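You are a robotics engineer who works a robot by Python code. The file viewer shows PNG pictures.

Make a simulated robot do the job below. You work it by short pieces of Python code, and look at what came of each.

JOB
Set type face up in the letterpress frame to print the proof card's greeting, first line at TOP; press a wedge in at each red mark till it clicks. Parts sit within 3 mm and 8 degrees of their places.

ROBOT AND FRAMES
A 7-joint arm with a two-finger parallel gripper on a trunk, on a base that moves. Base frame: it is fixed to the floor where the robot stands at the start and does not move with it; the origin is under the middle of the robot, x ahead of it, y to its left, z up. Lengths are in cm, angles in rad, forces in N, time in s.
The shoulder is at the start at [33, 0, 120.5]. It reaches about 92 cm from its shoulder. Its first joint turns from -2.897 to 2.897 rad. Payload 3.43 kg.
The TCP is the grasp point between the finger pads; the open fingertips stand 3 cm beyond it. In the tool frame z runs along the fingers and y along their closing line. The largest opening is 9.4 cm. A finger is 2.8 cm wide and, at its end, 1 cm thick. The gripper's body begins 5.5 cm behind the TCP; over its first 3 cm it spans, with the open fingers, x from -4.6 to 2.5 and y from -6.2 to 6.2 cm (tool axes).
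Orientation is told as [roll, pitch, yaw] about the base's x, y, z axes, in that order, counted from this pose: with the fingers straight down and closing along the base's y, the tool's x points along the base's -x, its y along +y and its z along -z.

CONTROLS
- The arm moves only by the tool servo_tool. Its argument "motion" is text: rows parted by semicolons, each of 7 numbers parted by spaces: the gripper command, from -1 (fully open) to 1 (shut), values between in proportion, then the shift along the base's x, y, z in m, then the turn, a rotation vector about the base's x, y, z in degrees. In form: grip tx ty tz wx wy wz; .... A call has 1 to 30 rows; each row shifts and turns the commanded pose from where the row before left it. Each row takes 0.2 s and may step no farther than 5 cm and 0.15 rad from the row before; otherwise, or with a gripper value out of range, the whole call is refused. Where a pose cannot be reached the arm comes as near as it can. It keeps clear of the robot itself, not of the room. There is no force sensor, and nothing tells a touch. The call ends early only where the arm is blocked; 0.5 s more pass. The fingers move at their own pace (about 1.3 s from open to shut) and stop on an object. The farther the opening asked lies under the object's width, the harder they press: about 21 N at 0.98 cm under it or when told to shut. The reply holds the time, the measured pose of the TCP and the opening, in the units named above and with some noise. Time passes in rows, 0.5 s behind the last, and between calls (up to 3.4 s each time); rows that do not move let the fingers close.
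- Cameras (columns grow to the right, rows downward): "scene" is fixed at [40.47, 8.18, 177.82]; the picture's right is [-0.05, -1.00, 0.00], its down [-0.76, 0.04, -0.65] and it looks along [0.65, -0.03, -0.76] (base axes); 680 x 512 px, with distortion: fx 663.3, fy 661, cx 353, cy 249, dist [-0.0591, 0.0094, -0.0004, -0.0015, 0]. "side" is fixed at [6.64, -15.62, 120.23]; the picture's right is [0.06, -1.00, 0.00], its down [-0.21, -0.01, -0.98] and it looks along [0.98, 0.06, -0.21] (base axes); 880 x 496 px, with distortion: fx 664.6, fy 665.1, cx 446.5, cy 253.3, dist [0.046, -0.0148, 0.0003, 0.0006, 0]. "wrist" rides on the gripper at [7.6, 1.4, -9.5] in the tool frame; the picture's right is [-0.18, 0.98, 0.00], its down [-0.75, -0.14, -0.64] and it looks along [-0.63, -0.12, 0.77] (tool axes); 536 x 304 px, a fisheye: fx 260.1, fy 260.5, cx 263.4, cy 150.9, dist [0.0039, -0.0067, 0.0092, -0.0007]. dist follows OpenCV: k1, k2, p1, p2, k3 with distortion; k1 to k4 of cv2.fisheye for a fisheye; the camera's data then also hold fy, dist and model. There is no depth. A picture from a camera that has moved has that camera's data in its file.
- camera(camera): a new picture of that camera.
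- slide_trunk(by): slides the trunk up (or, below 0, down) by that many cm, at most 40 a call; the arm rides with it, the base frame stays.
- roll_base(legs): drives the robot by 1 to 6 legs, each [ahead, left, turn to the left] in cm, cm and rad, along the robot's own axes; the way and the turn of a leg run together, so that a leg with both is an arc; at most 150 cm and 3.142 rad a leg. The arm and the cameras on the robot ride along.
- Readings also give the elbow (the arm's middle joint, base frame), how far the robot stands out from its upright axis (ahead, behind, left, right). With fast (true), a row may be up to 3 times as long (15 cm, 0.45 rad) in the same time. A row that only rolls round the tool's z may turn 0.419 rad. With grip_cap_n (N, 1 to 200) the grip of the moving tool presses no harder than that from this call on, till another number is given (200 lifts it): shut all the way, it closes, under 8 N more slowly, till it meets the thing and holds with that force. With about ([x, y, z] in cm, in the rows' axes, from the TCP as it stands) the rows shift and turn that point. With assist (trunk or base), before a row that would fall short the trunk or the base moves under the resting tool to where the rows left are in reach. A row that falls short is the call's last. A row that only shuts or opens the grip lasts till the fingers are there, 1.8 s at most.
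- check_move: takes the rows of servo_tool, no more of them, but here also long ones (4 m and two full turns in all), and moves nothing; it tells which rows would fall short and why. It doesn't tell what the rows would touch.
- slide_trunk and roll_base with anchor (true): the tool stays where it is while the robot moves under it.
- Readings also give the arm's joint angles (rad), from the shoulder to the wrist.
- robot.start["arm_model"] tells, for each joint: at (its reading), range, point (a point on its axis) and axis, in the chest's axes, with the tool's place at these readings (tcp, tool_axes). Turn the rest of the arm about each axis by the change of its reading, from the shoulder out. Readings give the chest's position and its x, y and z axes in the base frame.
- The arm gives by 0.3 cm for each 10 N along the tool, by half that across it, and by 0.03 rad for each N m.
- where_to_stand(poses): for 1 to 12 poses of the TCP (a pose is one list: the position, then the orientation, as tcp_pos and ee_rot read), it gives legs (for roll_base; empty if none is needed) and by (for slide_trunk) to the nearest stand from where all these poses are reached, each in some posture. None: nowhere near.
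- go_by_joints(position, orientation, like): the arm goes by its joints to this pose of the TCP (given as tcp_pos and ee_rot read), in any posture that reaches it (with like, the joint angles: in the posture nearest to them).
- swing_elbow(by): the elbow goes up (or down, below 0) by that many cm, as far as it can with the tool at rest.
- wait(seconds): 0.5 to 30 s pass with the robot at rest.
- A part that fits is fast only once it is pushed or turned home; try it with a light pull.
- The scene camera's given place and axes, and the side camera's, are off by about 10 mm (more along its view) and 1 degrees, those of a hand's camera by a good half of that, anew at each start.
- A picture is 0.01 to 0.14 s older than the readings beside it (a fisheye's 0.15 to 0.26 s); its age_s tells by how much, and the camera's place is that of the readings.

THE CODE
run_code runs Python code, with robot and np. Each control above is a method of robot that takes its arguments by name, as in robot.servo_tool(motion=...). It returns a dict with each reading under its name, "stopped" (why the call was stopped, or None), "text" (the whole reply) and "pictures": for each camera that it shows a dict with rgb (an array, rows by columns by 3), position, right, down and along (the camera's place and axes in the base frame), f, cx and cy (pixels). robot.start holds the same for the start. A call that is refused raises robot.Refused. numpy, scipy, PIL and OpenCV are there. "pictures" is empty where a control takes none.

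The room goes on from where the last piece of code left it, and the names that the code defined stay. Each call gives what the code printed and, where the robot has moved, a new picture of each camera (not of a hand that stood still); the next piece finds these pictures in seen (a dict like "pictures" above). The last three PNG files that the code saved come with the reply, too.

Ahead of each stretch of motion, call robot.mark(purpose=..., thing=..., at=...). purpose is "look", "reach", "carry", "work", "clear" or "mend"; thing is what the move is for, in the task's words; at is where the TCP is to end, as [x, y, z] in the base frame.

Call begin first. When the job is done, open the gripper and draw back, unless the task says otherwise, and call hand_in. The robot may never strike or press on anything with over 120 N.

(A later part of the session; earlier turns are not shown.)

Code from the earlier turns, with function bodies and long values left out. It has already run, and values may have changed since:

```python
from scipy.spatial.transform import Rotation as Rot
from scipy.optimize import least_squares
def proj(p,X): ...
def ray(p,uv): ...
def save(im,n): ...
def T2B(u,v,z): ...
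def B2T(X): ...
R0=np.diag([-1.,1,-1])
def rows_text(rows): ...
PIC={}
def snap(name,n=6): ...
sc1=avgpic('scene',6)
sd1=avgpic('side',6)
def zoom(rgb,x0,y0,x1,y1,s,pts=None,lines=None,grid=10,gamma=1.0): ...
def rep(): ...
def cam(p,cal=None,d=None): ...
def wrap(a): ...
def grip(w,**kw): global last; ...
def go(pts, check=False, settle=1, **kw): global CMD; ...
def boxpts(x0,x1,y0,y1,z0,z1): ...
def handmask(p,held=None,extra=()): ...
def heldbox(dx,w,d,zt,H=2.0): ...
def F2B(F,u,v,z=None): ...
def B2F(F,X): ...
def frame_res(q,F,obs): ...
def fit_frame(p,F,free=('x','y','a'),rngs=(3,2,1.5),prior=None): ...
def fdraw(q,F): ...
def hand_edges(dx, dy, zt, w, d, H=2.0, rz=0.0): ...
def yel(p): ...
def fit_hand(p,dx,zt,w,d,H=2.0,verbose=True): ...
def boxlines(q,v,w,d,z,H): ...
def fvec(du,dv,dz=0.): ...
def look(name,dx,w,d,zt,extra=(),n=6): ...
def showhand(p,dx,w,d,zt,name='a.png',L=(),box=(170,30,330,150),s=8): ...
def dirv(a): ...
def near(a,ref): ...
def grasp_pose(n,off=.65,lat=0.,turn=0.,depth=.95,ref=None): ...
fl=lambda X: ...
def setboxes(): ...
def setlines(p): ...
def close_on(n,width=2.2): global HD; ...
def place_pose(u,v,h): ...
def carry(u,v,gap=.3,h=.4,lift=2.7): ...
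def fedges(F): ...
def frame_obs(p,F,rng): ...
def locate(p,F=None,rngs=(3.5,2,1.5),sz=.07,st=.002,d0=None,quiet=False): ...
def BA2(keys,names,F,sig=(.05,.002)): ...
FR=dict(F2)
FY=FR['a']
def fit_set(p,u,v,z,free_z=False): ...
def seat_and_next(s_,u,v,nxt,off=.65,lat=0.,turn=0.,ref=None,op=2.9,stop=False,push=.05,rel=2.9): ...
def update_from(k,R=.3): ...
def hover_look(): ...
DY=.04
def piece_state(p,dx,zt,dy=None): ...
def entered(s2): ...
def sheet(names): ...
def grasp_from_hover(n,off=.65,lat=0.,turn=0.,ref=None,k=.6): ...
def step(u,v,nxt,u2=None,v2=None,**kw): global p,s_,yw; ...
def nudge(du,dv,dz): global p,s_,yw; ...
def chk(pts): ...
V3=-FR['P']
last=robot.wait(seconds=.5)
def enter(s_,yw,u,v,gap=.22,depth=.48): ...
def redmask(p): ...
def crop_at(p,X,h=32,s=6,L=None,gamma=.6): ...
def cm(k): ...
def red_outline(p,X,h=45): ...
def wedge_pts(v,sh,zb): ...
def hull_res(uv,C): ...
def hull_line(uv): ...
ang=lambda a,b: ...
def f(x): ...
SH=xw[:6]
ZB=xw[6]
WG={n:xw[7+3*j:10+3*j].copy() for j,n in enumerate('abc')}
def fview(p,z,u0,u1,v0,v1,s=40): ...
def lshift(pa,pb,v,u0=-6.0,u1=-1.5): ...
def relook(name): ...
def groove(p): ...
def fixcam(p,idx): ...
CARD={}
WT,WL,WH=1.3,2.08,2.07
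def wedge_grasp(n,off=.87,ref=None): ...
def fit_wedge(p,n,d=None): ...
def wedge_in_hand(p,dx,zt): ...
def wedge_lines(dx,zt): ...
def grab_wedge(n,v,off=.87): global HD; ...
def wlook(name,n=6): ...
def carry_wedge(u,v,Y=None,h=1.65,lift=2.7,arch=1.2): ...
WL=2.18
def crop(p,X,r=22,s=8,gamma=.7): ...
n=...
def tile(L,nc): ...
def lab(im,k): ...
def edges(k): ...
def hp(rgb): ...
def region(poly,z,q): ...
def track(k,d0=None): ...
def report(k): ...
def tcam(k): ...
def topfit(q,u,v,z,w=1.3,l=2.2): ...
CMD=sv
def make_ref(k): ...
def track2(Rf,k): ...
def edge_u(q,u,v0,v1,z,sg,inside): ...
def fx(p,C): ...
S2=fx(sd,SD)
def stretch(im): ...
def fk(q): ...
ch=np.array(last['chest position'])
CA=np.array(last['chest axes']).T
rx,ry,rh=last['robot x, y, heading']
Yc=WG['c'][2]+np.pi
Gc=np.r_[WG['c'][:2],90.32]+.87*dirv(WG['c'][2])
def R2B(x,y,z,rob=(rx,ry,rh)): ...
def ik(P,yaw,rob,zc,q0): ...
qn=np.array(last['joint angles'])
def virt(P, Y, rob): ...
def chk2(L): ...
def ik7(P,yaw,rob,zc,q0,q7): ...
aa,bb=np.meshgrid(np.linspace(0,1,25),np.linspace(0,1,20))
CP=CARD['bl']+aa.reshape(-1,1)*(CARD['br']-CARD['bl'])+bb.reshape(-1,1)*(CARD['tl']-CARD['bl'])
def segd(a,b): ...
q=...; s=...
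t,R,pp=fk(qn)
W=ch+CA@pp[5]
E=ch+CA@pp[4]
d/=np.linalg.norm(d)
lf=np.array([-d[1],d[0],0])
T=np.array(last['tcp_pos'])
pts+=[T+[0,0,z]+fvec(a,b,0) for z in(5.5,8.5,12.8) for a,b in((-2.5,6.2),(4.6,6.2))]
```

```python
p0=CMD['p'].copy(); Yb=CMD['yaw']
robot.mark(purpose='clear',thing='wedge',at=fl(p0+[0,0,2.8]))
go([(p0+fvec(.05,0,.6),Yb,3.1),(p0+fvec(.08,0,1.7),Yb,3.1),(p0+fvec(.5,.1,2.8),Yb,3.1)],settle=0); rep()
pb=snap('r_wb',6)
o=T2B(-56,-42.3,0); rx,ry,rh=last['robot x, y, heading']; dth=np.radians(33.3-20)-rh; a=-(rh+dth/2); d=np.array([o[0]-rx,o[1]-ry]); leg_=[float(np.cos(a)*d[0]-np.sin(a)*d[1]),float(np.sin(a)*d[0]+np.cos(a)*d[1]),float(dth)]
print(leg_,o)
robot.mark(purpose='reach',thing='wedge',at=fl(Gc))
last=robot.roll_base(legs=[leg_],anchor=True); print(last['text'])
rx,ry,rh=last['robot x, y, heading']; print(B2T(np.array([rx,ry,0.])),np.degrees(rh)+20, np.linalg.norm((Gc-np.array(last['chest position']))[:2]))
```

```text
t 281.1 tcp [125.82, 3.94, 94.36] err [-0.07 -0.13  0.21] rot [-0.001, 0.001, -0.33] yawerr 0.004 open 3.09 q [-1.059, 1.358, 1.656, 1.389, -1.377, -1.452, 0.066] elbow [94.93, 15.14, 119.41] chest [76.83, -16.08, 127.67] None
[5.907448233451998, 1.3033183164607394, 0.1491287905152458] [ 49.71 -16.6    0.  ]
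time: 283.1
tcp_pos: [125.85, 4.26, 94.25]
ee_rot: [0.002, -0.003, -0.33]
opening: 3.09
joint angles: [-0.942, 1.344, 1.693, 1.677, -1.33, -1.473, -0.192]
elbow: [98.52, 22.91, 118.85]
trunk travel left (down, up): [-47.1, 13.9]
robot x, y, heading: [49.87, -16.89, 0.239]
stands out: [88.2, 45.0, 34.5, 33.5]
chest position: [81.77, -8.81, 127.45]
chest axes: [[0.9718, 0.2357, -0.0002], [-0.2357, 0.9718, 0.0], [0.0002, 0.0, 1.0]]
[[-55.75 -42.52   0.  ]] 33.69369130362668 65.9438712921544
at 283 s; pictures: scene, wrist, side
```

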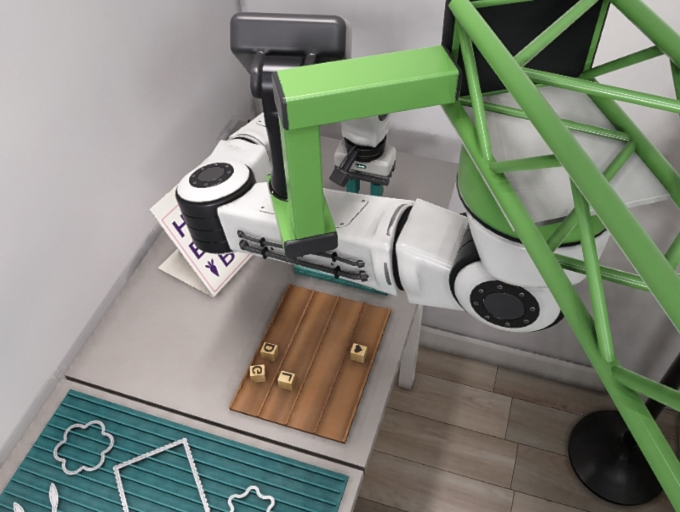

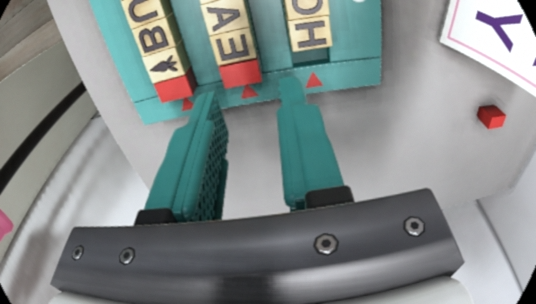

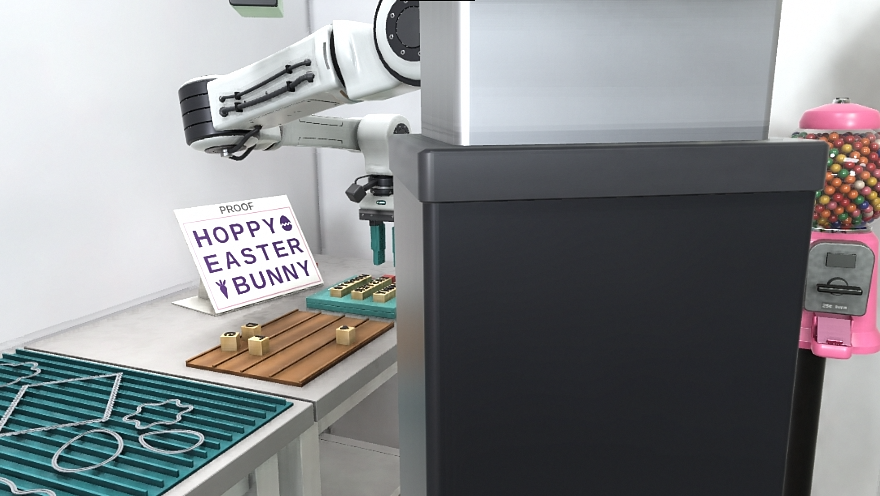

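```python
p=snap('base2',6); p['mask']=handmask(p,None,setboxes()+[np.array([F2B(FR,5.5+a*.7,v+b*1.15,z) for a in(-1,1) for b in(-1,1) for z in(88,89.5)]) for v in(0,V3)]); locate(p,rngs=(6,3.5,2,1.5))
q=cam(p,None,p['d']); print('a far',edge_u(q,6.15,V3-.9,V3+.2,89.44,1,(5.47,V3-.5)),'b far',edge_u(q,6.15,-.9,.2,89.44,1,(5.47,-.5)))
vc,_=fit_wedge(p,'c',p['d'])
for k in ('w7','p_wb'):
    pk=PIC[k]
    if 'd' in pk: fit_wedge(pk,'c',pk['d'])
print('br',proj(q,CARD['br'][None]))
save(zoom(p['rgb'],400,0,536,150,7,np.vstack([proj(q,CARD['br']+(CARD['tr']-CARD['br'])*np.linspace(0,.5,6)[:,None]),proj(q,wedge_pts(vc,SH,ZB))]),None),'a.png')
# path
def bez(P,t):
    P=[np.array(x,float) for x in P]
    while len(P)>1: P=[a+(b-a)*t for a,b in zip(P[:-1],P[1:])]
    return P[0]
hand=np.array([[x,y,z] for x in(-4.6,-2,0,2.5) for y in np.linspace(-6.2,6.2,7) for z in(5.5,7,8.5,10.2)]+[[4.6*np.cos(a),4.6*np.sin(a),z] for a in np.arange(0,6.28,.5) for z in(11,13,15,17)]+[[7.6+a,1.4+b,9.5+c] for a in(-2,2.5) for b in(-2,2) for c in(-1.5,3.5)]+[[x,y,z] for x in(-1.5,1.5) for y in(-3.3,3.3) for z in(-3,1,5)])
aa,bb=np.meshgrid(np.linspace(0,1,60),np.linspace(0,1,50)); CP=CARD['bl']+aa.reshape(-1,1)*(CARD['br']-CARD['bl'])+bb.reshape(-1,1)*(CARD['tl']-CARD['bl'])
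from scipy.spatial import cKDTree; KT=cKDTree(CP)
def clr(P,Y): X=Rot.from_euler('z',Y).apply(hand*[-1,1,1])+P; return KT.query(X)[0].min()
Hc=Gc+[0,0,2.6]+fvec(.3,0,0); n=26; wt=np.ones(n); wt[[0,-2]]=.6; wt[-1]=.25; wt[-3]=.85; s=np.cumsum(wt)/wt.sum()
ctrl=[CMD['p'],F2B(FR,14,3,95),F2B(FR,19,17,95),Hc]; sy=np.minimum(1,np.cumsum(wt)/wt[:-3].sum())
ptsc=[(bez(ctrl,a),CMD['yaw']+(Yc-CMD['yaw'])*b,3.1) for a,b in zip(s,sy)]
print([round(clr(P,Y),1) for P,Y,w in ptsc],clr(Gc,Yc),np.max(np.abs(np.diff([y for _,y,_ in ptsc]))))
print(chk2([(P,Y) for P,Y,w in ptsc[2::3]]+[(Hc,Yc),(Gc,Yc),(Gc+[0,0,3.5],Yc),(F2B(FR,14,12,94.5),FY+np.pi),(F2B(FR,6.35,4.21,94.3),FY+np.pi+.06),(F2B(FR,6.35,4.21,90.6),FY+np.pi+.06)]))
```

```text
Traceback (most recent call last):
  File "code116", line 2, in <module>
    p=snap('base2',6); p['mask']=handmask(p,None,setboxes()+[np.array([F2B(FR,5.5+a*.7,v+b*1.15,z) for a in(-1,1) for b in(-1,1) for z in(88,89.5)]) for v in(0,V3)]); locate(p,rngs=(6,3.5,2,1.5))
                                                                                                                                                                       ~~~~~~^^^^^^^^^^^^^^^^^^^^^^
  File "code35", line 32, in locate
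    s=least_squares(f,d,x_scale=[1,1,1,.05,.05,.05]); d=s.x
  File "code35", line 31, in <lambda>
    f=lambda x:np.r_[rob(frame_res(cam(p,None,x),F,obs)/.7),x/[.2,.2,sz,st,st,.006]]
                     ~~~^^^^^^^^^^^^^^^^^^^^^^^^^^^^^^^^^^^
TypeError: 'tuple' object is not callable
at 283 s; pictures: none, as the robot has not moved
```

```python
import linecache,re
defs={}
for fn in list(linecache.cache):
    if fn.startswith('code'):
        for l in linecache.getlines(fn):
            m_=re.match(r'def (\w+)\(',l) or re.match(r'(\w+)=lambda',l)
            if m_: defs[m_.group(1)]=(fn,l)
print({k:v for k,v in defs.items() if not callable(globals().get(k))})
```

```text
{'W': ('code7', 'W=lambda pts:np.array(pts)/2.5-0.3\n'), 'rob': ('code35', 'def rob(r,c=.8): return np.sign(r)*c*np.sqrt(np.log1p((r/c)**2))\n'), 'bez': ('code116', 'def bez(P,t):\n'), 'clr': ('code116', "def clr(P,Y): X=Rot.from_euler('z',Y).apply(hand*[-1,1,1])+P; return KT.query(X)[0].min()\n")}
at 283 s; pictures: none, as the robot has not moved
```

```python
def rob(r,c=.8): return np.sign(r)*c*np.sqrt(np.log1p((r/c)**2))
def wboxes(vs): return [np.array([F2B(FR,5.5+a*.7,v+b*1.15,z) for a in(-1,1) for b in(-1,1) for z in(88,89.5)]) for v in vs]
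p=PIC['base2']; p.pop('tp',None); p['mask']=handmask(p,None,setboxes()+wboxes((0,V3))); locate(p,rngs=(6,3.5,2,1.5))
q=cam(p,None,p['d']); print('a far',edge_u(q,6.15,V3-.9,V3+.2,89.44,1,(5.47,V3-.5)),'b far',edge_u(q,6.15,-.9,.2,89.44,1,(5.47,-.5)))
vc,_=fit_wedge(p,'c',p['d'])
fit_wedge(PIC['p_wb'],'c',PIC['p_wb']['d'])
save(zoom(p['rgb'],400,0,536,150,7,np.vstack([proj(q,CARD['br']+(CARD['tr']-CARD['br'])*np.linspace(0,.5,6)[:,None]),proj(q,wedge_pts(vc,SH,ZB))]),None),'a.png')
def bez(P,t):
    P=[np.array(x,float) for x in P]
    while len(P)>1: P=[a+(b-a)*t for a,b in zip(P[:-1],P[1:])]
    return P[0]
HANDP=np.array([[x,y,z] for x in(-4.6,-2,0,2.5) for y in np.linspace(-6.2,6.2,7) for z in(5.5,7,8.5,10.2)]+[[4.6*np.cos(a),4.6*np.sin(a),z] for a in np.arange(0,6.28,.5) for z in(11,13,15,17)]+[[7.6+a,1.4+b,9.5+c] for a in(-2,2.5) for b in(-2,2) for c in(-1.5,3.5)]+[[x,y,z] for x in(-1.5,1.5) for y in(-3.3,3.3) for z in(-3,1,5)])
aa,bb=np.meshgrid(np.linspace(0,1,60),np.linspace(0,1,50)); CP=CARD['bl']+aa.reshape(-1,1)*(CARD['br']-CARD['bl'])+bb.reshape(-1,1)*(CARD['tl']-CARD['bl'])
from scipy.spatial import cKDTree; KT=cKDTree(CP)
def clr(P,Y): X=Rot.from_euler('z',Y).apply(HANDP*[-1,1,1])+P; return float(KT.query(X)[0].min())
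Hc=Gc+[0,0,2.6]+fvec(.3,0,0); n=26; wt=np.ones(n); wt[[0,-2]]=.6; wt[-1]=.25; wt[-3]=.85; s=np.cumsum(wt)/wt.sum()
ctrl=[CMD['p'],F2B(FR,14,3,95),F2B(FR,19,17,95),Hc]; sy=np.minimum(1,np.cumsum(wt)/wt[:-3].sum())
ptsc=[(bez(ctrl,a),CMD['yaw']+(Yc-CMD['yaw'])*b,3.1) for a,b in zip(s,sy)]
print([round(clr(P,Y),1) for P,Y,w in ptsc],clr(Gc,Yc),np.max(np.abs(np.diff([y for _,y,_ in ptsc]))))
print(chk2([(P,Y) for P,Y,w in ptsc[2::3]]+[(Hc,Yc),(Gc,Yc),(Gc+[0,0,3.5],Yc),(F2B(FR,14,12,94.5),FY+np.pi),(F2B(FR,6.35,4.21,94.3),FY+np.pi+.06),(F2B(FR,6.35,4.21,90.6),FY+np.pi+.06)]))
```

```text
locate d [0.058, 0.123, -0.118, -0.019, -0.076, 0.128] med px 0.12 n 69
a far 6.173 b far 6.171
wedge c [138.84  22.62  -0.37] [-0.18 -0.14 -0.  ] rms 0.44 60
wedge c [138.84  22.65  -0.37] [-0.18 -0.11  0.  ] rms 0.41 60
[12.0, 11.6, 11.2, 10.8, 10.3, 9.9, 9.3, 8.7, 8.2, 7.7, 7.4, 7.1, 6.9, 6.7, 6.3, 6.0, 5.6, 5.1, 4.7, 4.3, 3.8, 3.2, 2.5, 2.0, 1.8, 1.7] 1.4568550092046386 0.13730039574452224
every row is in reach
at 283 s; pictures: scene, wrist, side, a.png
```

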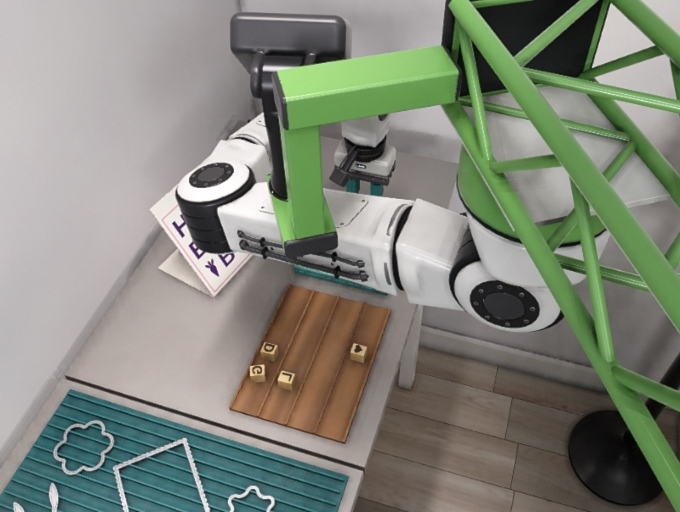

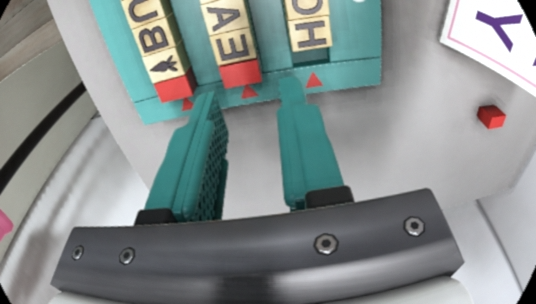

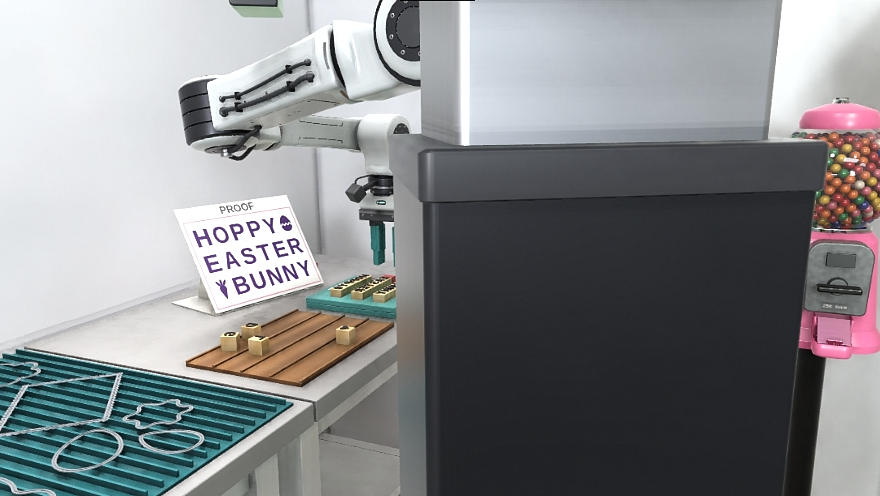

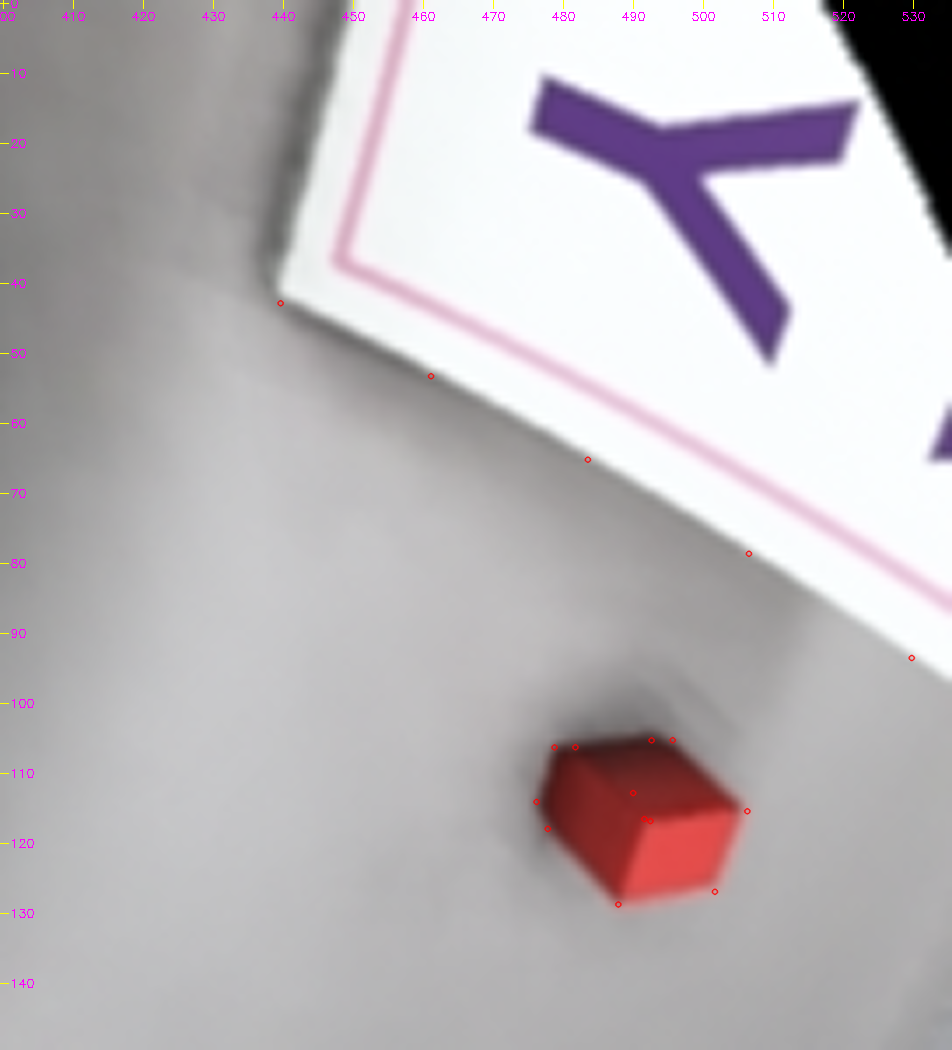

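```python
WG['c']=vc.copy(); Yc=WG['c'][2]+np.pi; Gc=np.r_[WG['c'][:2],90.32]+.87*dirv(WG['c'][2])
Hc=Gc+[0,0,2.6]+fvec(.8,0,0)
ctrl=[CMD['p'],F2B(FR,14,3,95),F2B(FR,18.5,17,95),Hc]
ptsc=[(bez(ctrl,a),CMD['yaw']+(Yc-CMD['yaw'])*b,3.1) for a,b in zip(s,sy)]
print(min(clr(P,Y) for P,Y,w in ptsc),clr(Gc,Yc))
robot.mark(purpose='reach',thing='wedge',at=fl(Gc))
go(ptsc,check=True,settle=3); rep()
p=snap('h_wc',6); vc,q=fit_wedge(p,'c')
save(zoom(p['rgb'],190,60,320,170,7,proj(q,wedge_pts(vc,SH,ZB)),None,gamma=.8),'a.png')
```

```text
1.9854740832177287 1.3535704238868267
t 288.9 tcp [140.43, 22.1, 93.06] err [0.02 0.06 0.14] rot [0.002, -0.001, 2.769] yawerr 0.001 open 3.09 q [-0.604, 1.295, 1.321, 0.56, -1.216, -1.466, -2.47] elbow [108.23, 15.28, 118.37] chest [81.73, -8.93, 127.46] None
wedge c [139.19  22.72  -0.34] [0.34 0.1  0.03] rms 0.54 100
at 289 s; pictures: scene, wrist, side, a.png
```

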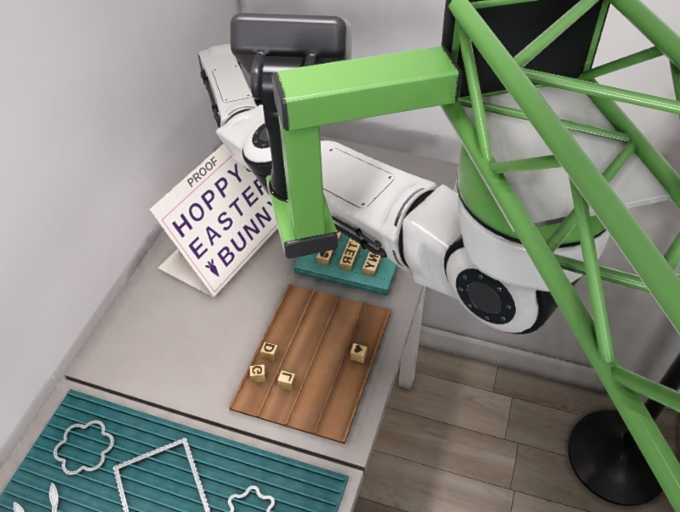

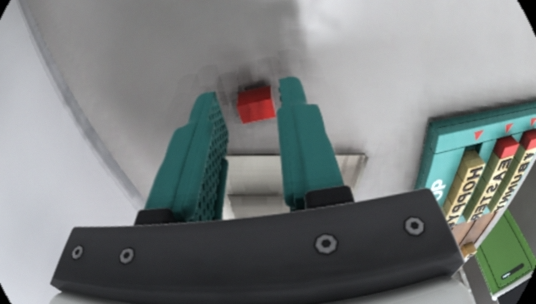

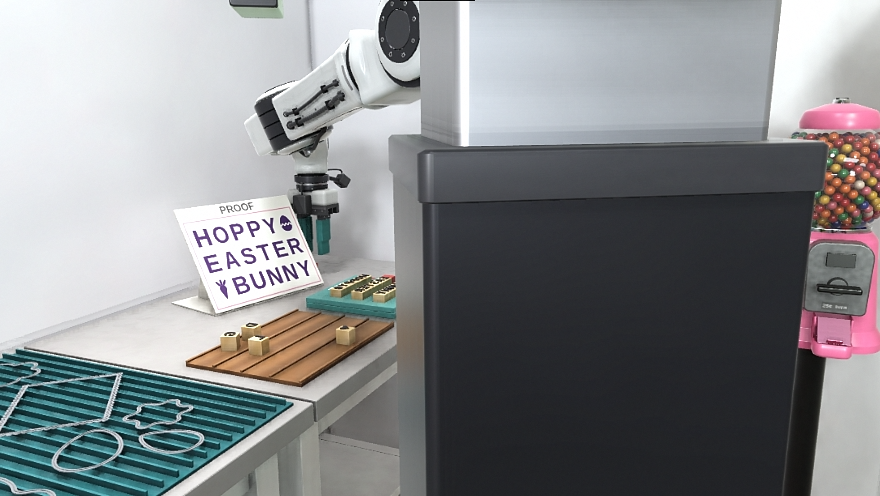

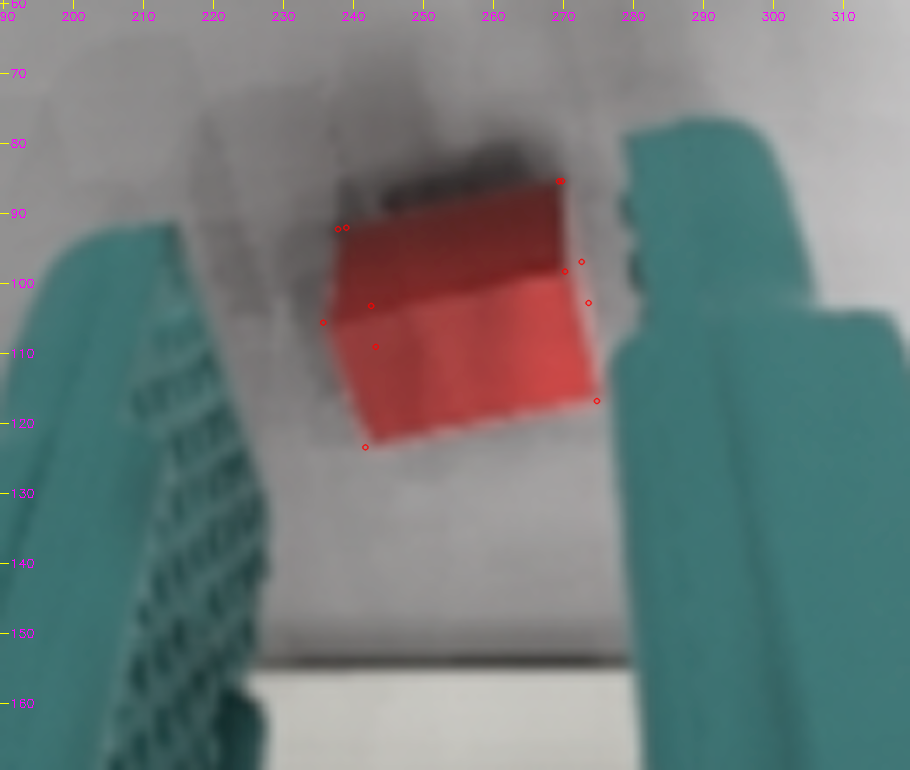

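```python
p['mask']=handmask(p,None,setboxes()+wboxes((0,V3))); locate(p,rngs=(4,2.5,1.5),sz=.12)
v2,q2=fit_wedge(p,'c',p['d'])
# size-based check of the height: free ZB
C_=red_outline(cam(p),np.r_[WG['c'][:2],87.5])
for k,n_ in (('h_wa','a'),('h_wb','b'),('h_wc','c')):
    pk=PIC[k]; qk=cam(pk); v0_=vc if n_=='c' else WG[n_]; C_=red_outline(qk,np.r_[v0_[:2],87.5]); m_=handmask(pk); C_=C_[m_[C_[:,1].round().astype(int),C_[:,0].round().astype(int)]==0]
    r_=least_squares(lambda x:rob(hull_res(proj(qk,wedge_pts(x[:3],SH,x[3])),C_)/.6),np.r_[v0_,ZB]); print(k,r_.x,np.sqrt(np.mean(r_.fun**2)))
save(zoom(p['rgb'],400,80,536,250,6,None,fdraw(q2,FR)+setlines(p),gamma=.8),'a.png')
robot.camera(camera='wrist');
```

```text
locate d [0.053, 0.01, 0.02, -0.008, 0.026, -0.009] med px 0.08 n 51
wedge c [139.23  22.73  -0.34] [0.38 0.12 0.04] rms 0.55 100
h_wa [103.89  24.46  -0.94  86.36] 0.31684976689546357
h_wb [137.23   3.61   2.51  86.22] 0.3522750768373298
h_wc [139.24  22.68  -0.34  86.28] 0.5290168988162084
at 289 s; pictures: a.png
```

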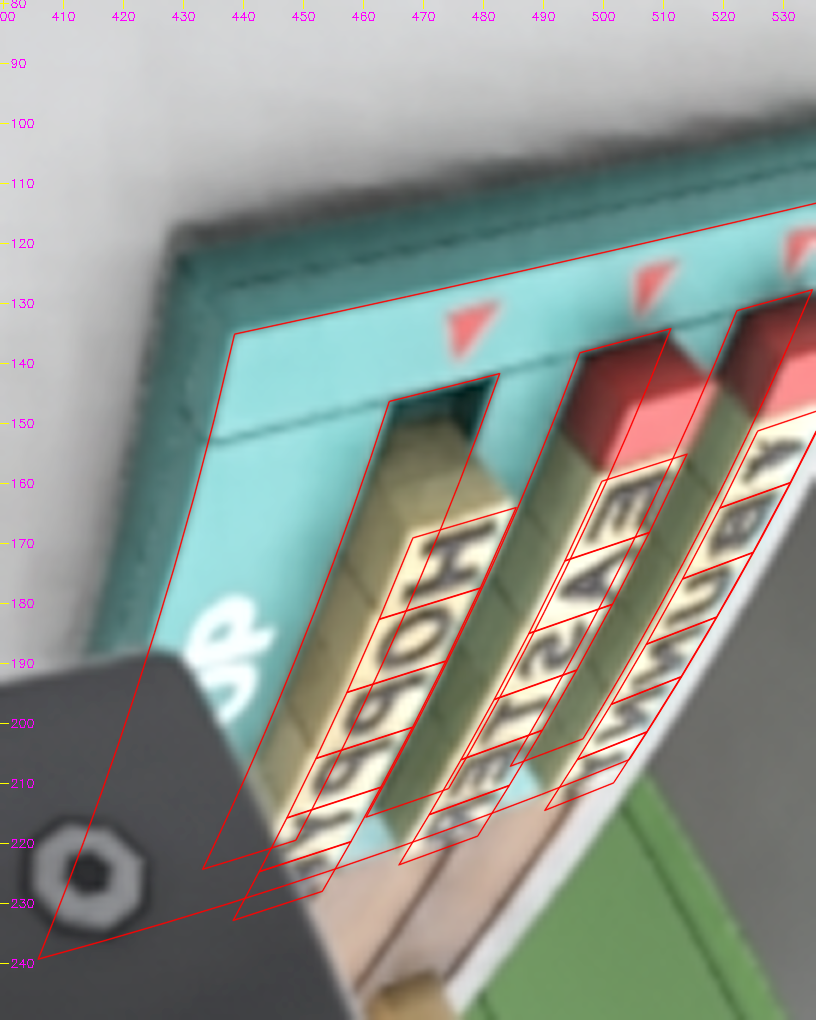

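```python
VV=[]
for k in ('base2','p_wb','p_wb3','h_wc'):
    pk=PIC[k]; qk=cam(pk,None,pk['d']); C_=red_outline(qk,np.r_[139.05,22.7,87.4]); m_=handmask(pk); C_=C_[m_[C_[:,1].round().astype(int),C_[:,0].round().astype(int)]==0]; VV.append((qk,C_,1. if k=='h_wc' else .6))
r_=least_squares(lambda x:np.concatenate([w_*rob(hull_res(proj(qk,wedge_pts(x[:3],SH,x[3])),C_)/.6) for qk,C_,w_ in VV]),np.r_[139.1,22.75,-.35,86.05]); print(r_.x,np.sqrt(np.mean(r_.fun**2)))
for px in [(445,117.5),(480,111.3),(520,104)]:
    rr=ray(q2,np.array(px,float))[0]; o_=np.r_[B2F(FR,q2['position']),q2['position'][2]]; d_=np.r_[B2F(FR,q2['position']+rr),q2['position'][2]+rr[2]]-o_; print(o_+d_*(8.22-o_[0])/d_[0])
```

```text
[139.11  22.82  -0.33  85.97] 0.4330244407628263
[ 8.22  6.87 86.06]
[ 8.22  2.61 86.14]
[ 8.22 -3.55 86.21]
at 289 s; pictures: none, as the robot has not moved
```

```python
WG['c']=np.array([139.16,22.78,-.335]); Yc=WG['c'][2]+np.pi; Gc=np.r_[WG['c'][:2],90.32]+.88*dirv(WG['c'][2])
Pc=CMD['p']+(Gc-p['loc'][0])*[1,1,1]; print(Pc,clr(Gc,Yc))
p0=CMD['p'].copy(); y0=CMD['yaw']
go([(np.r_[p0[:2]+(Pc-p0)[:2]*a,p0[2]+(Pc-p0)[2]*b],y0+(Yc-y0)*a,3.1) for a,b in((.8,.25),(1,.7),(1,1))],check=True,settle=2); rep()
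p=snap('g0_wc',6); p['mask']=handmask(p,None,setboxes()+wboxes((0,V3))); locate(p,rngs=(4,2.5,1.5),sz=.12)
t,R=p['loc']; rel=R.T@(np.r_[WG['c'][:2],88.15]-t); print(t,rel)
q=cam(p,None,p['d'])
save(zoom(p['rgb'],190,60,320,170,7,proj(q,wedge_pts(WG['c'],SH,86.06)),None,gamma=.7),'a.png')
```

```text
[139.99  22.35  90.2 ] 1.587403156956228
t 290.6 tcp [139.97, 22.52, 90.32] err [-0.02  0.17  0.12] rot [0.003, 0.0, 2.809] yawerr 0.002 open 3.09 q [-0.59, 1.26, 1.311, 0.506, -1.197, -1.422, -2.473] elbow [108.66, 14.63, 116.91] chest [81.74, -8.93, 127.46] None
locate d [0.103, -0.051, 0.022, -0.013, 0.031, 0.121] med px 0.11 n 40
[139.95  22.5   90.33] [-0.84 -0.02  2.18]
at 291 s; pictures: scene, wrist, side, a.png
```

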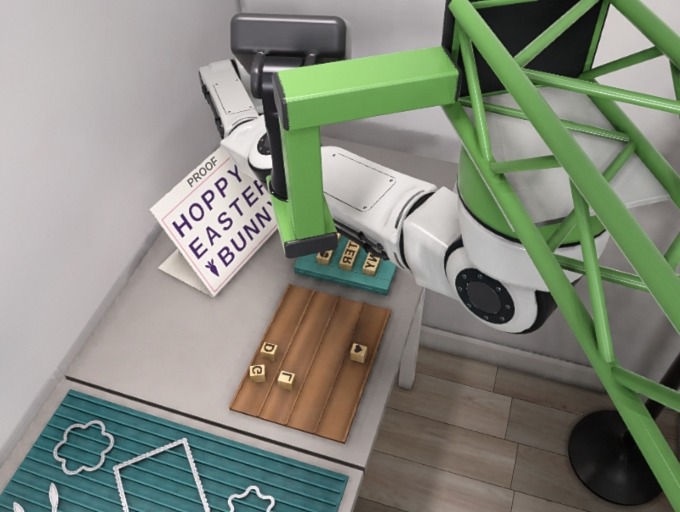

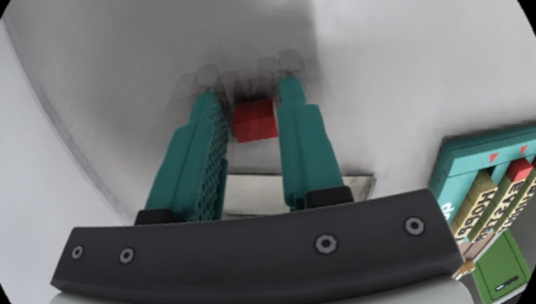

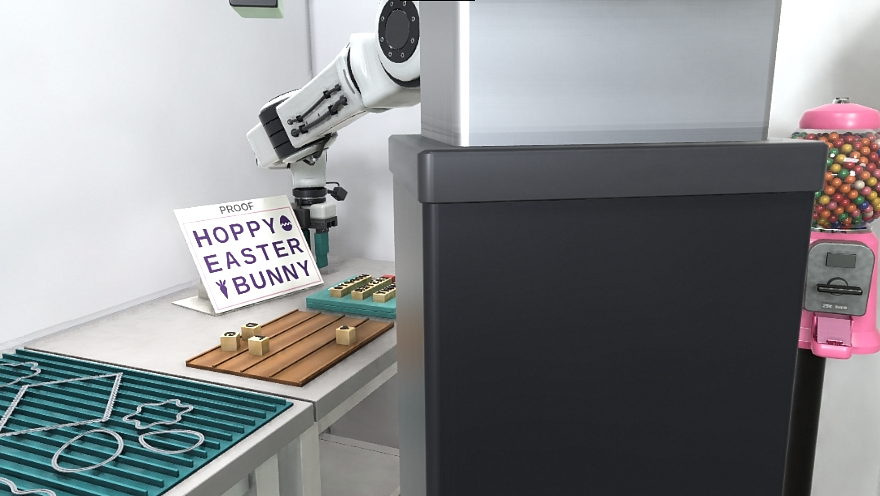

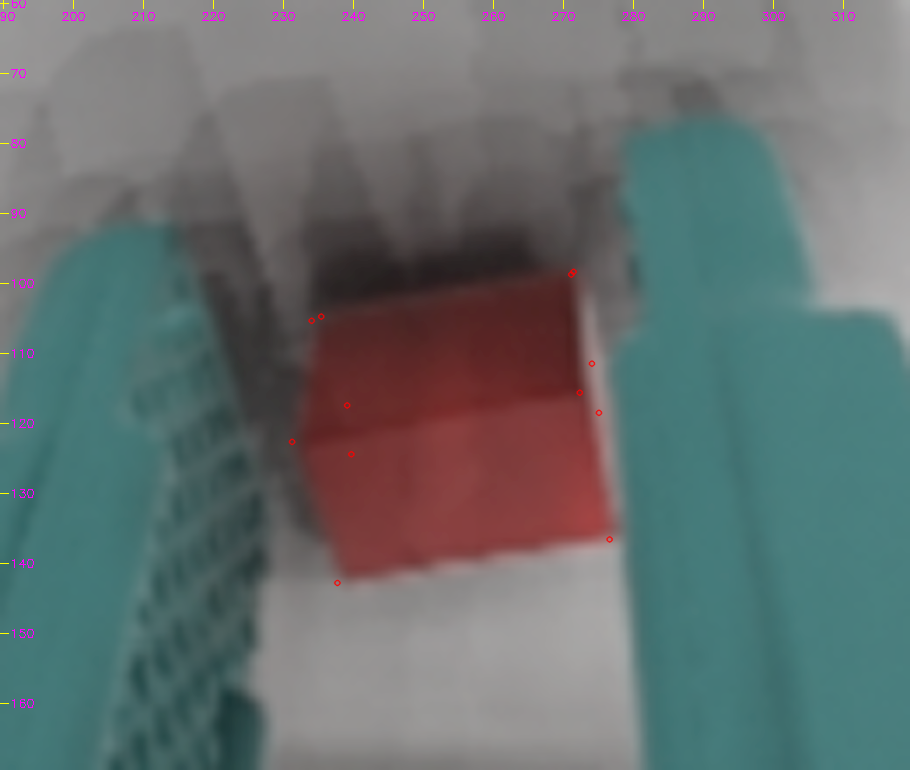

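```python
grip(1.0); rep(); p=snap('g_wc',6); p['mask']=handmask(p,None,setboxes()+wboxes((0,V3))); locate(p,rngs=(4,2.5,1.5),sz=.12)
t,R=p['loc']; rel=R.T@(np.r_[WG['c'][:2],88.16]-t); print(t,rel)
WH=2.1; zt=float(rel[2]); dx=wedge_in_hand(p,float(rel[0]),zt); HD=dict(n='wc',dx=dx,zt=zt); print(HD)
save(zoom(p['rgb'],190,60,320,170,7,None,wedge_lines(dx,zt),gamma=.6),'a.png')
```

```text
t 291.6 tcp [140.01, 22.55, 90.44] err [0.02 0.2  0.24] rot [0.003, 0.0, 2.809] yawerr 0.002 open 2.1 q [-0.588, 1.262, 1.309, 0.504, -1.197, -1.424, -2.473] elbow [108.4, 14.83, 117.34] chest [81.73, -8.93, 127.46] None
locate d [0.115, 0.121, -0.02, 0.0, 0.018, -0.044] med px 0.11 n 40
[140.01  22.61  90.35] [-0.85  0.11  2.19]
wedge in hand {'nt': -0.907, 'ft': -0.902, 'nb': -0.763}
{'n': 'wc', 'dx': -0.902, 'zt': 2.1885576231794164}
at 292 s; pictures: scene, wrist, side, a.png
```

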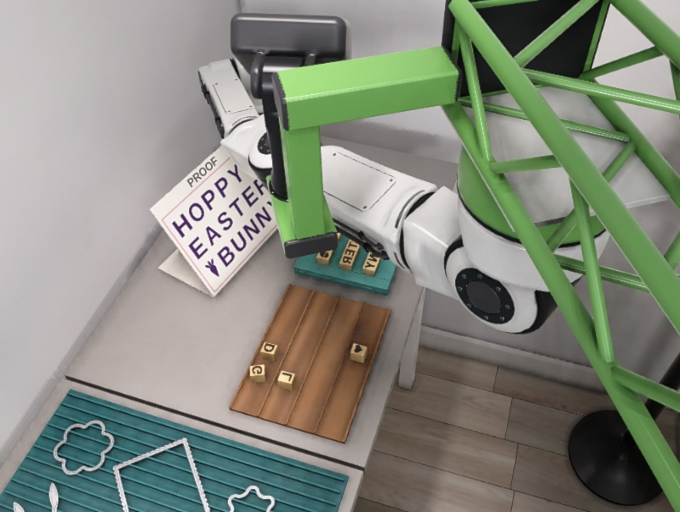

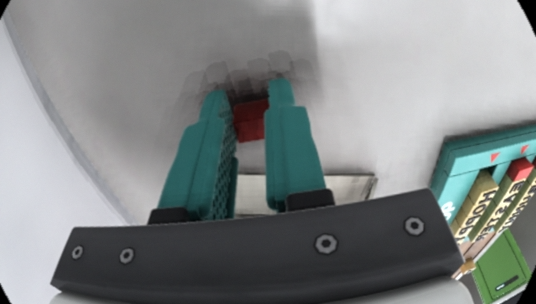

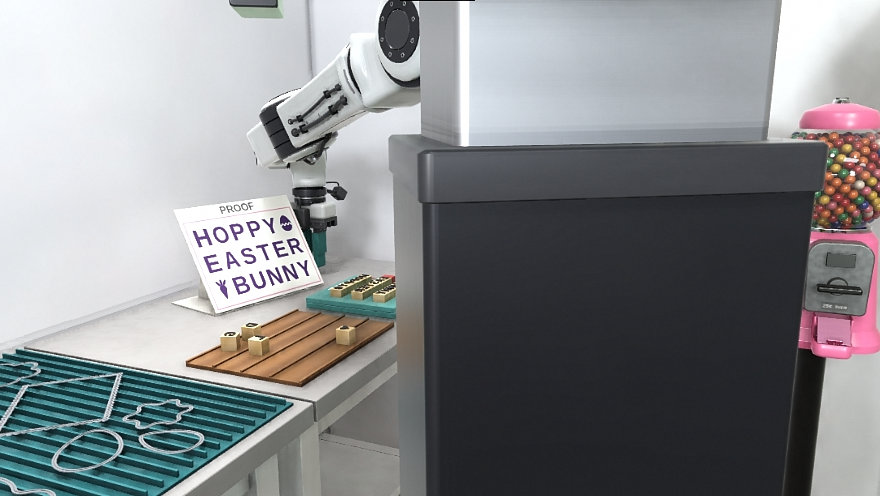

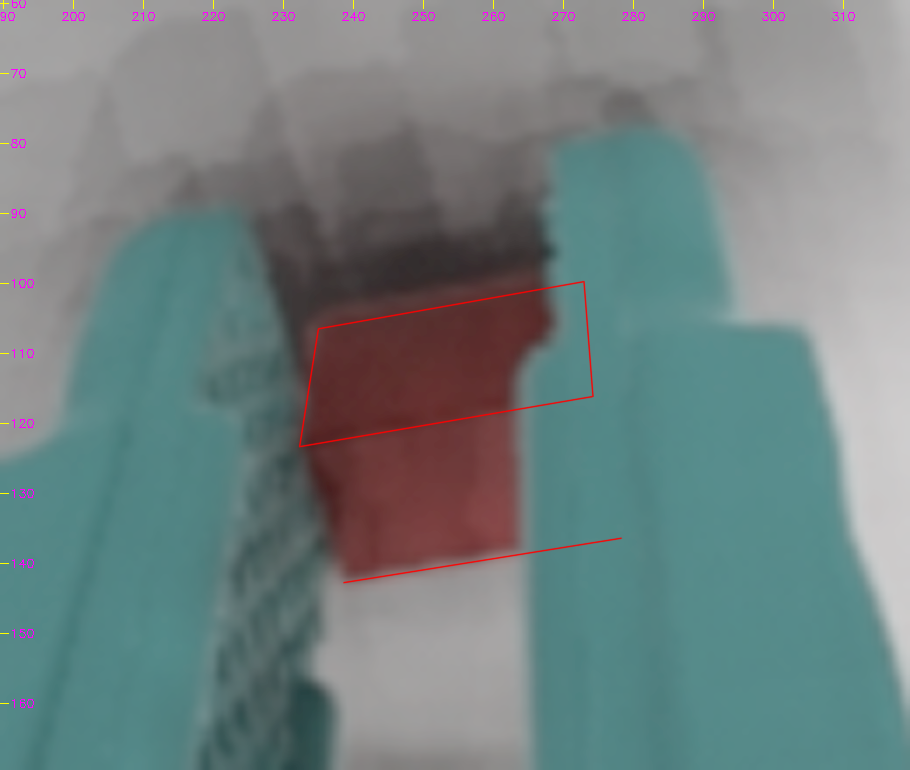

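```python
HD['dx']=-.88; Yp=FY+np.pi
Pp=F2B(FR,5.5,4.21,FR['z']+1.7+WH+HD['zt'])+HD['dx']*dirv(Yp); print(Pp,B2F(FR,Pp))
p0=CMD['p'].copy(); y0=CMD['yaw']
n=12; wt=np.ones(n); wt[0]=.45; wt[1]=.8; wt[-1]=.2; wt[-2]=.5; wt[-3]=.8; s=np.cumsum(wt)/wt.sum()
ctrl=[p0+[0,0,1.],p0+fvec(.8,-1,5),F2B(FR,13,6,96),Pp+[0,0,.5]]
pts=[(p0+[0,0,1.],y0,1.)]+[(bez(ctrl,a),y0+(Yp-y0)*a,1.) for a in s]+[(Pp,Yp,1.)]
print([round(clr(P,Y),1) for P,Y,w in pts]); print([np.round(np.r_[B2F(FR,P),P[2]-4.29],1).tolist() for P,Y,w in pts])
robot.mark(purpose='carry',thing='wedge',at=fl(Pp-[0,0,2.4]))
go(pts,check=True,settle=3); rep()
def wlook2(name,n=6):
    p=snap(name,n); p['mask']=handmask(p,heldbox(HD['dx'],WT,WL,HD['zt'],WH),setboxes()+wboxes((0,V3))); locate(p); wedge_in_hand(p,HD['dx'],HD['zt'])
    t,R=p['loc']; c=t+R@[HD['dx'],DY,HD['zt']+WH]; s=np.r_[B2F(FR,c),c[2]-FR['z']]; yw=wrap(2*(Rot.from_matrix(R@R0.T).as_euler('xyz')[2]-FR['a']))/2
    print('wedge',np.round(s,3).tolist(),'yaw %.2f'%np.degrees(yw),'tilt',np.round(Rot.from_matrix(R@R0.T).as_euler('xyz')[:2],4))
    save(zoom(p['rgb'],150,40,420,200,5,None,wedge_lines(HD['dx'],HD['zt'])+setlines(p)+fdraw(cam(p,None,p['d']),FR),gamma=.7),'a.png'); return p,s,yw
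p,s_,yw=wlook2('p_wc')
```

```text
[126.76   7.99  94.03] [6.38 4.21]
[1.7, 1.6, 1.6, 1.5, 1.1, 1.3, 3.3, 5.4, 6.4, 7.6, 8.3, 8.7, 8.8, 8.5]
[[14.3, 22.1, 86.9], [14.3, 21.9, 87.4], [14.4, 21.1, 88.3], [14.3, 19.5, 89.2], [14.0, 17.4, 89.9], [13.5, 15.0, 90.4], [12.8, 12.5, 90.7], [11.8, 10.0, 90.9], [10.6, 7.7, 90.9], [9.1, 5.9, 90.8], [7.7, 4.8, 90.5], [6.8, 4.3, 90.3], [6.4, 4.2, 90.2], [6.4, 4.2, 89.7]]
t 295.1 tcp [126.73, 8.23, 94.26] err [-0.03  0.24  0.23] rot [0.003, 0.0, 2.809] yawerr -0.003 open 2.1 q [-0.951, 0.913, 1.189, 1.634, -0.894, -1.911, -3.0] elbow [96.28, 17.7, 106.02] chest [81.65, -8.94, 127.44] None
locate d [0.048, 0.013, -0.044, 0.061, 0.031, 0.15] med px 0.13 n 78
wedge in hand {'nt': -0.871, 'ft': -0.899, 'nb': -0.802}
wedge [5.346, 4.337, 1.831] yaw -0.10 tilt [ 0. -0.]
at 295 s; pictures: scene, wrist, side, a.png
```

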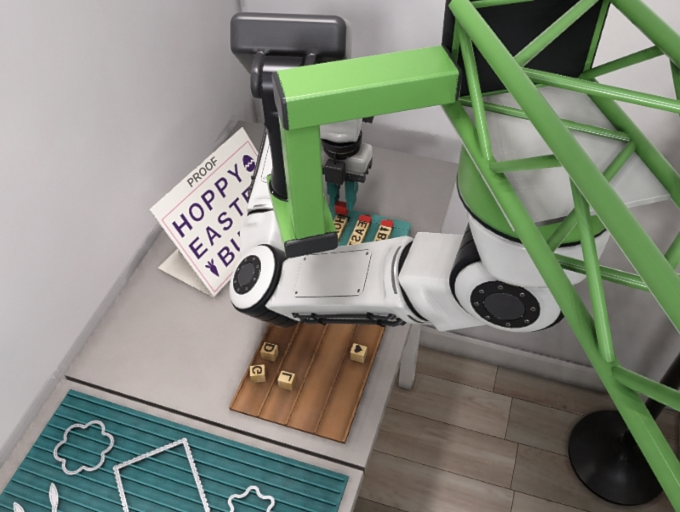

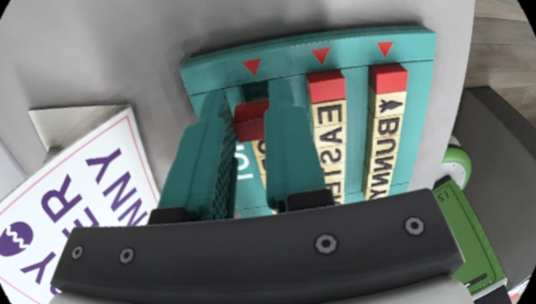

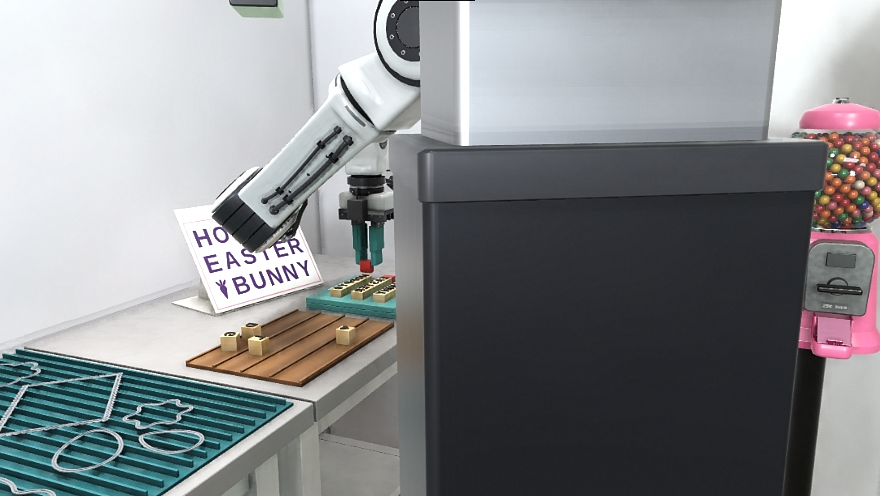

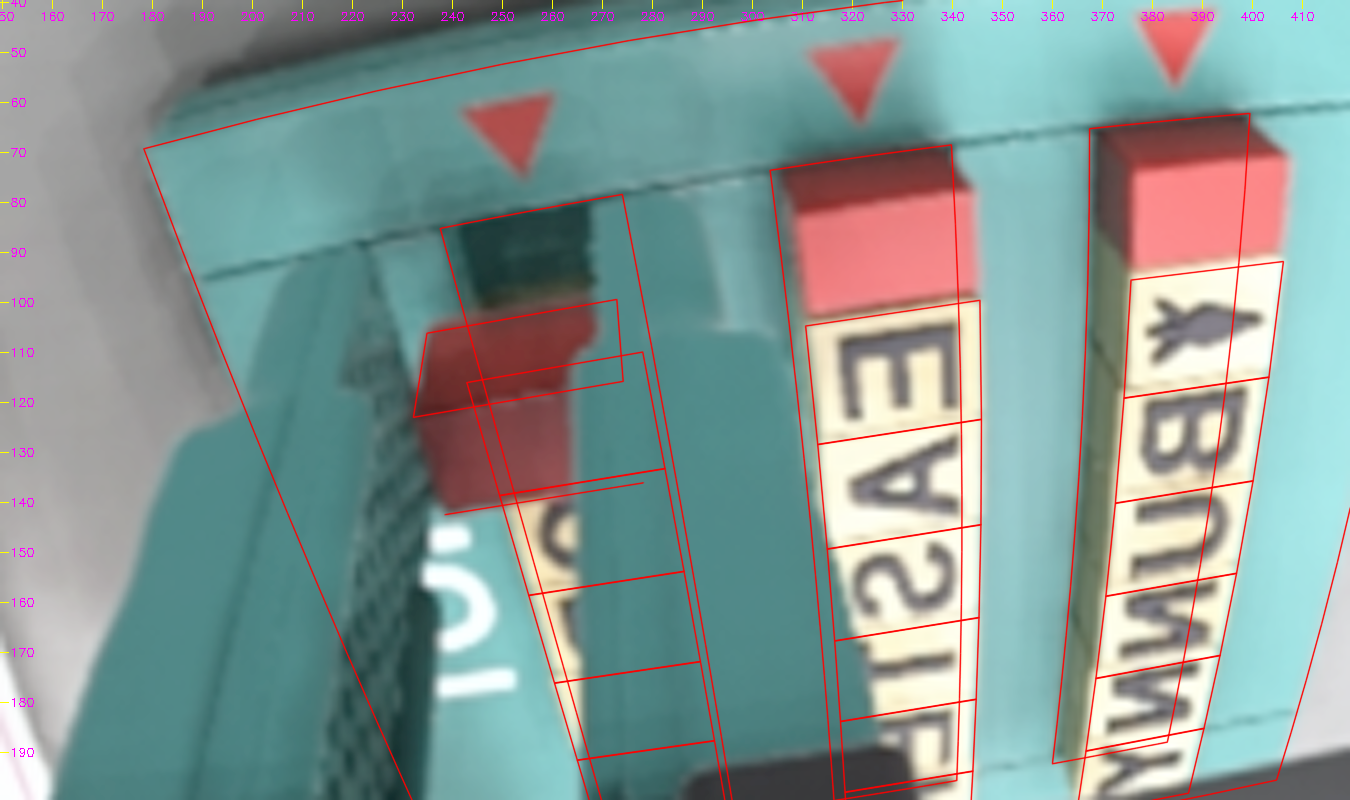

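```python
P=CMD['p']+fvec((5.52-s_[0])*.85,(4.21-s_[1])*.95,-(s_[2]-.3))
p0=CMD['p'].copy()
go([(p0+(P-p0)*[1,1,.2],Yp,1.),(p0+(P-p0)*[1,1,.7],Yp,1.),(P,Yp,1.)],check=True,settle=3); rep()
p,s_,yw=wlook2('p_wc2')
```

```text
t 296.4 tcp [126.75, 7.99, 92.62] err [-0.11  0.16  0.12] rot [0.003, 0.0, 2.809] yawerr -0.003 open 2.1 q [-0.955, 0.888, 1.203, 1.621, -0.869, -1.888, -2.988] elbow [95.59, 17.1, 105.18] chest [81.65, -8.94, 127.44] None
locate d [0.076, 0.002, -0.014, 0.005, 0.037, 0.083] med px 0.07 n 56
wedge in hand {'nt': -0.856, 'ft': -0.892, 'nb': -0.749}
wedge [5.441, 4.23, 0.274] yaw -0.11 tilt [ 0. -0.]
at 296 s; pictures: scene, wrist, side, a.png
```

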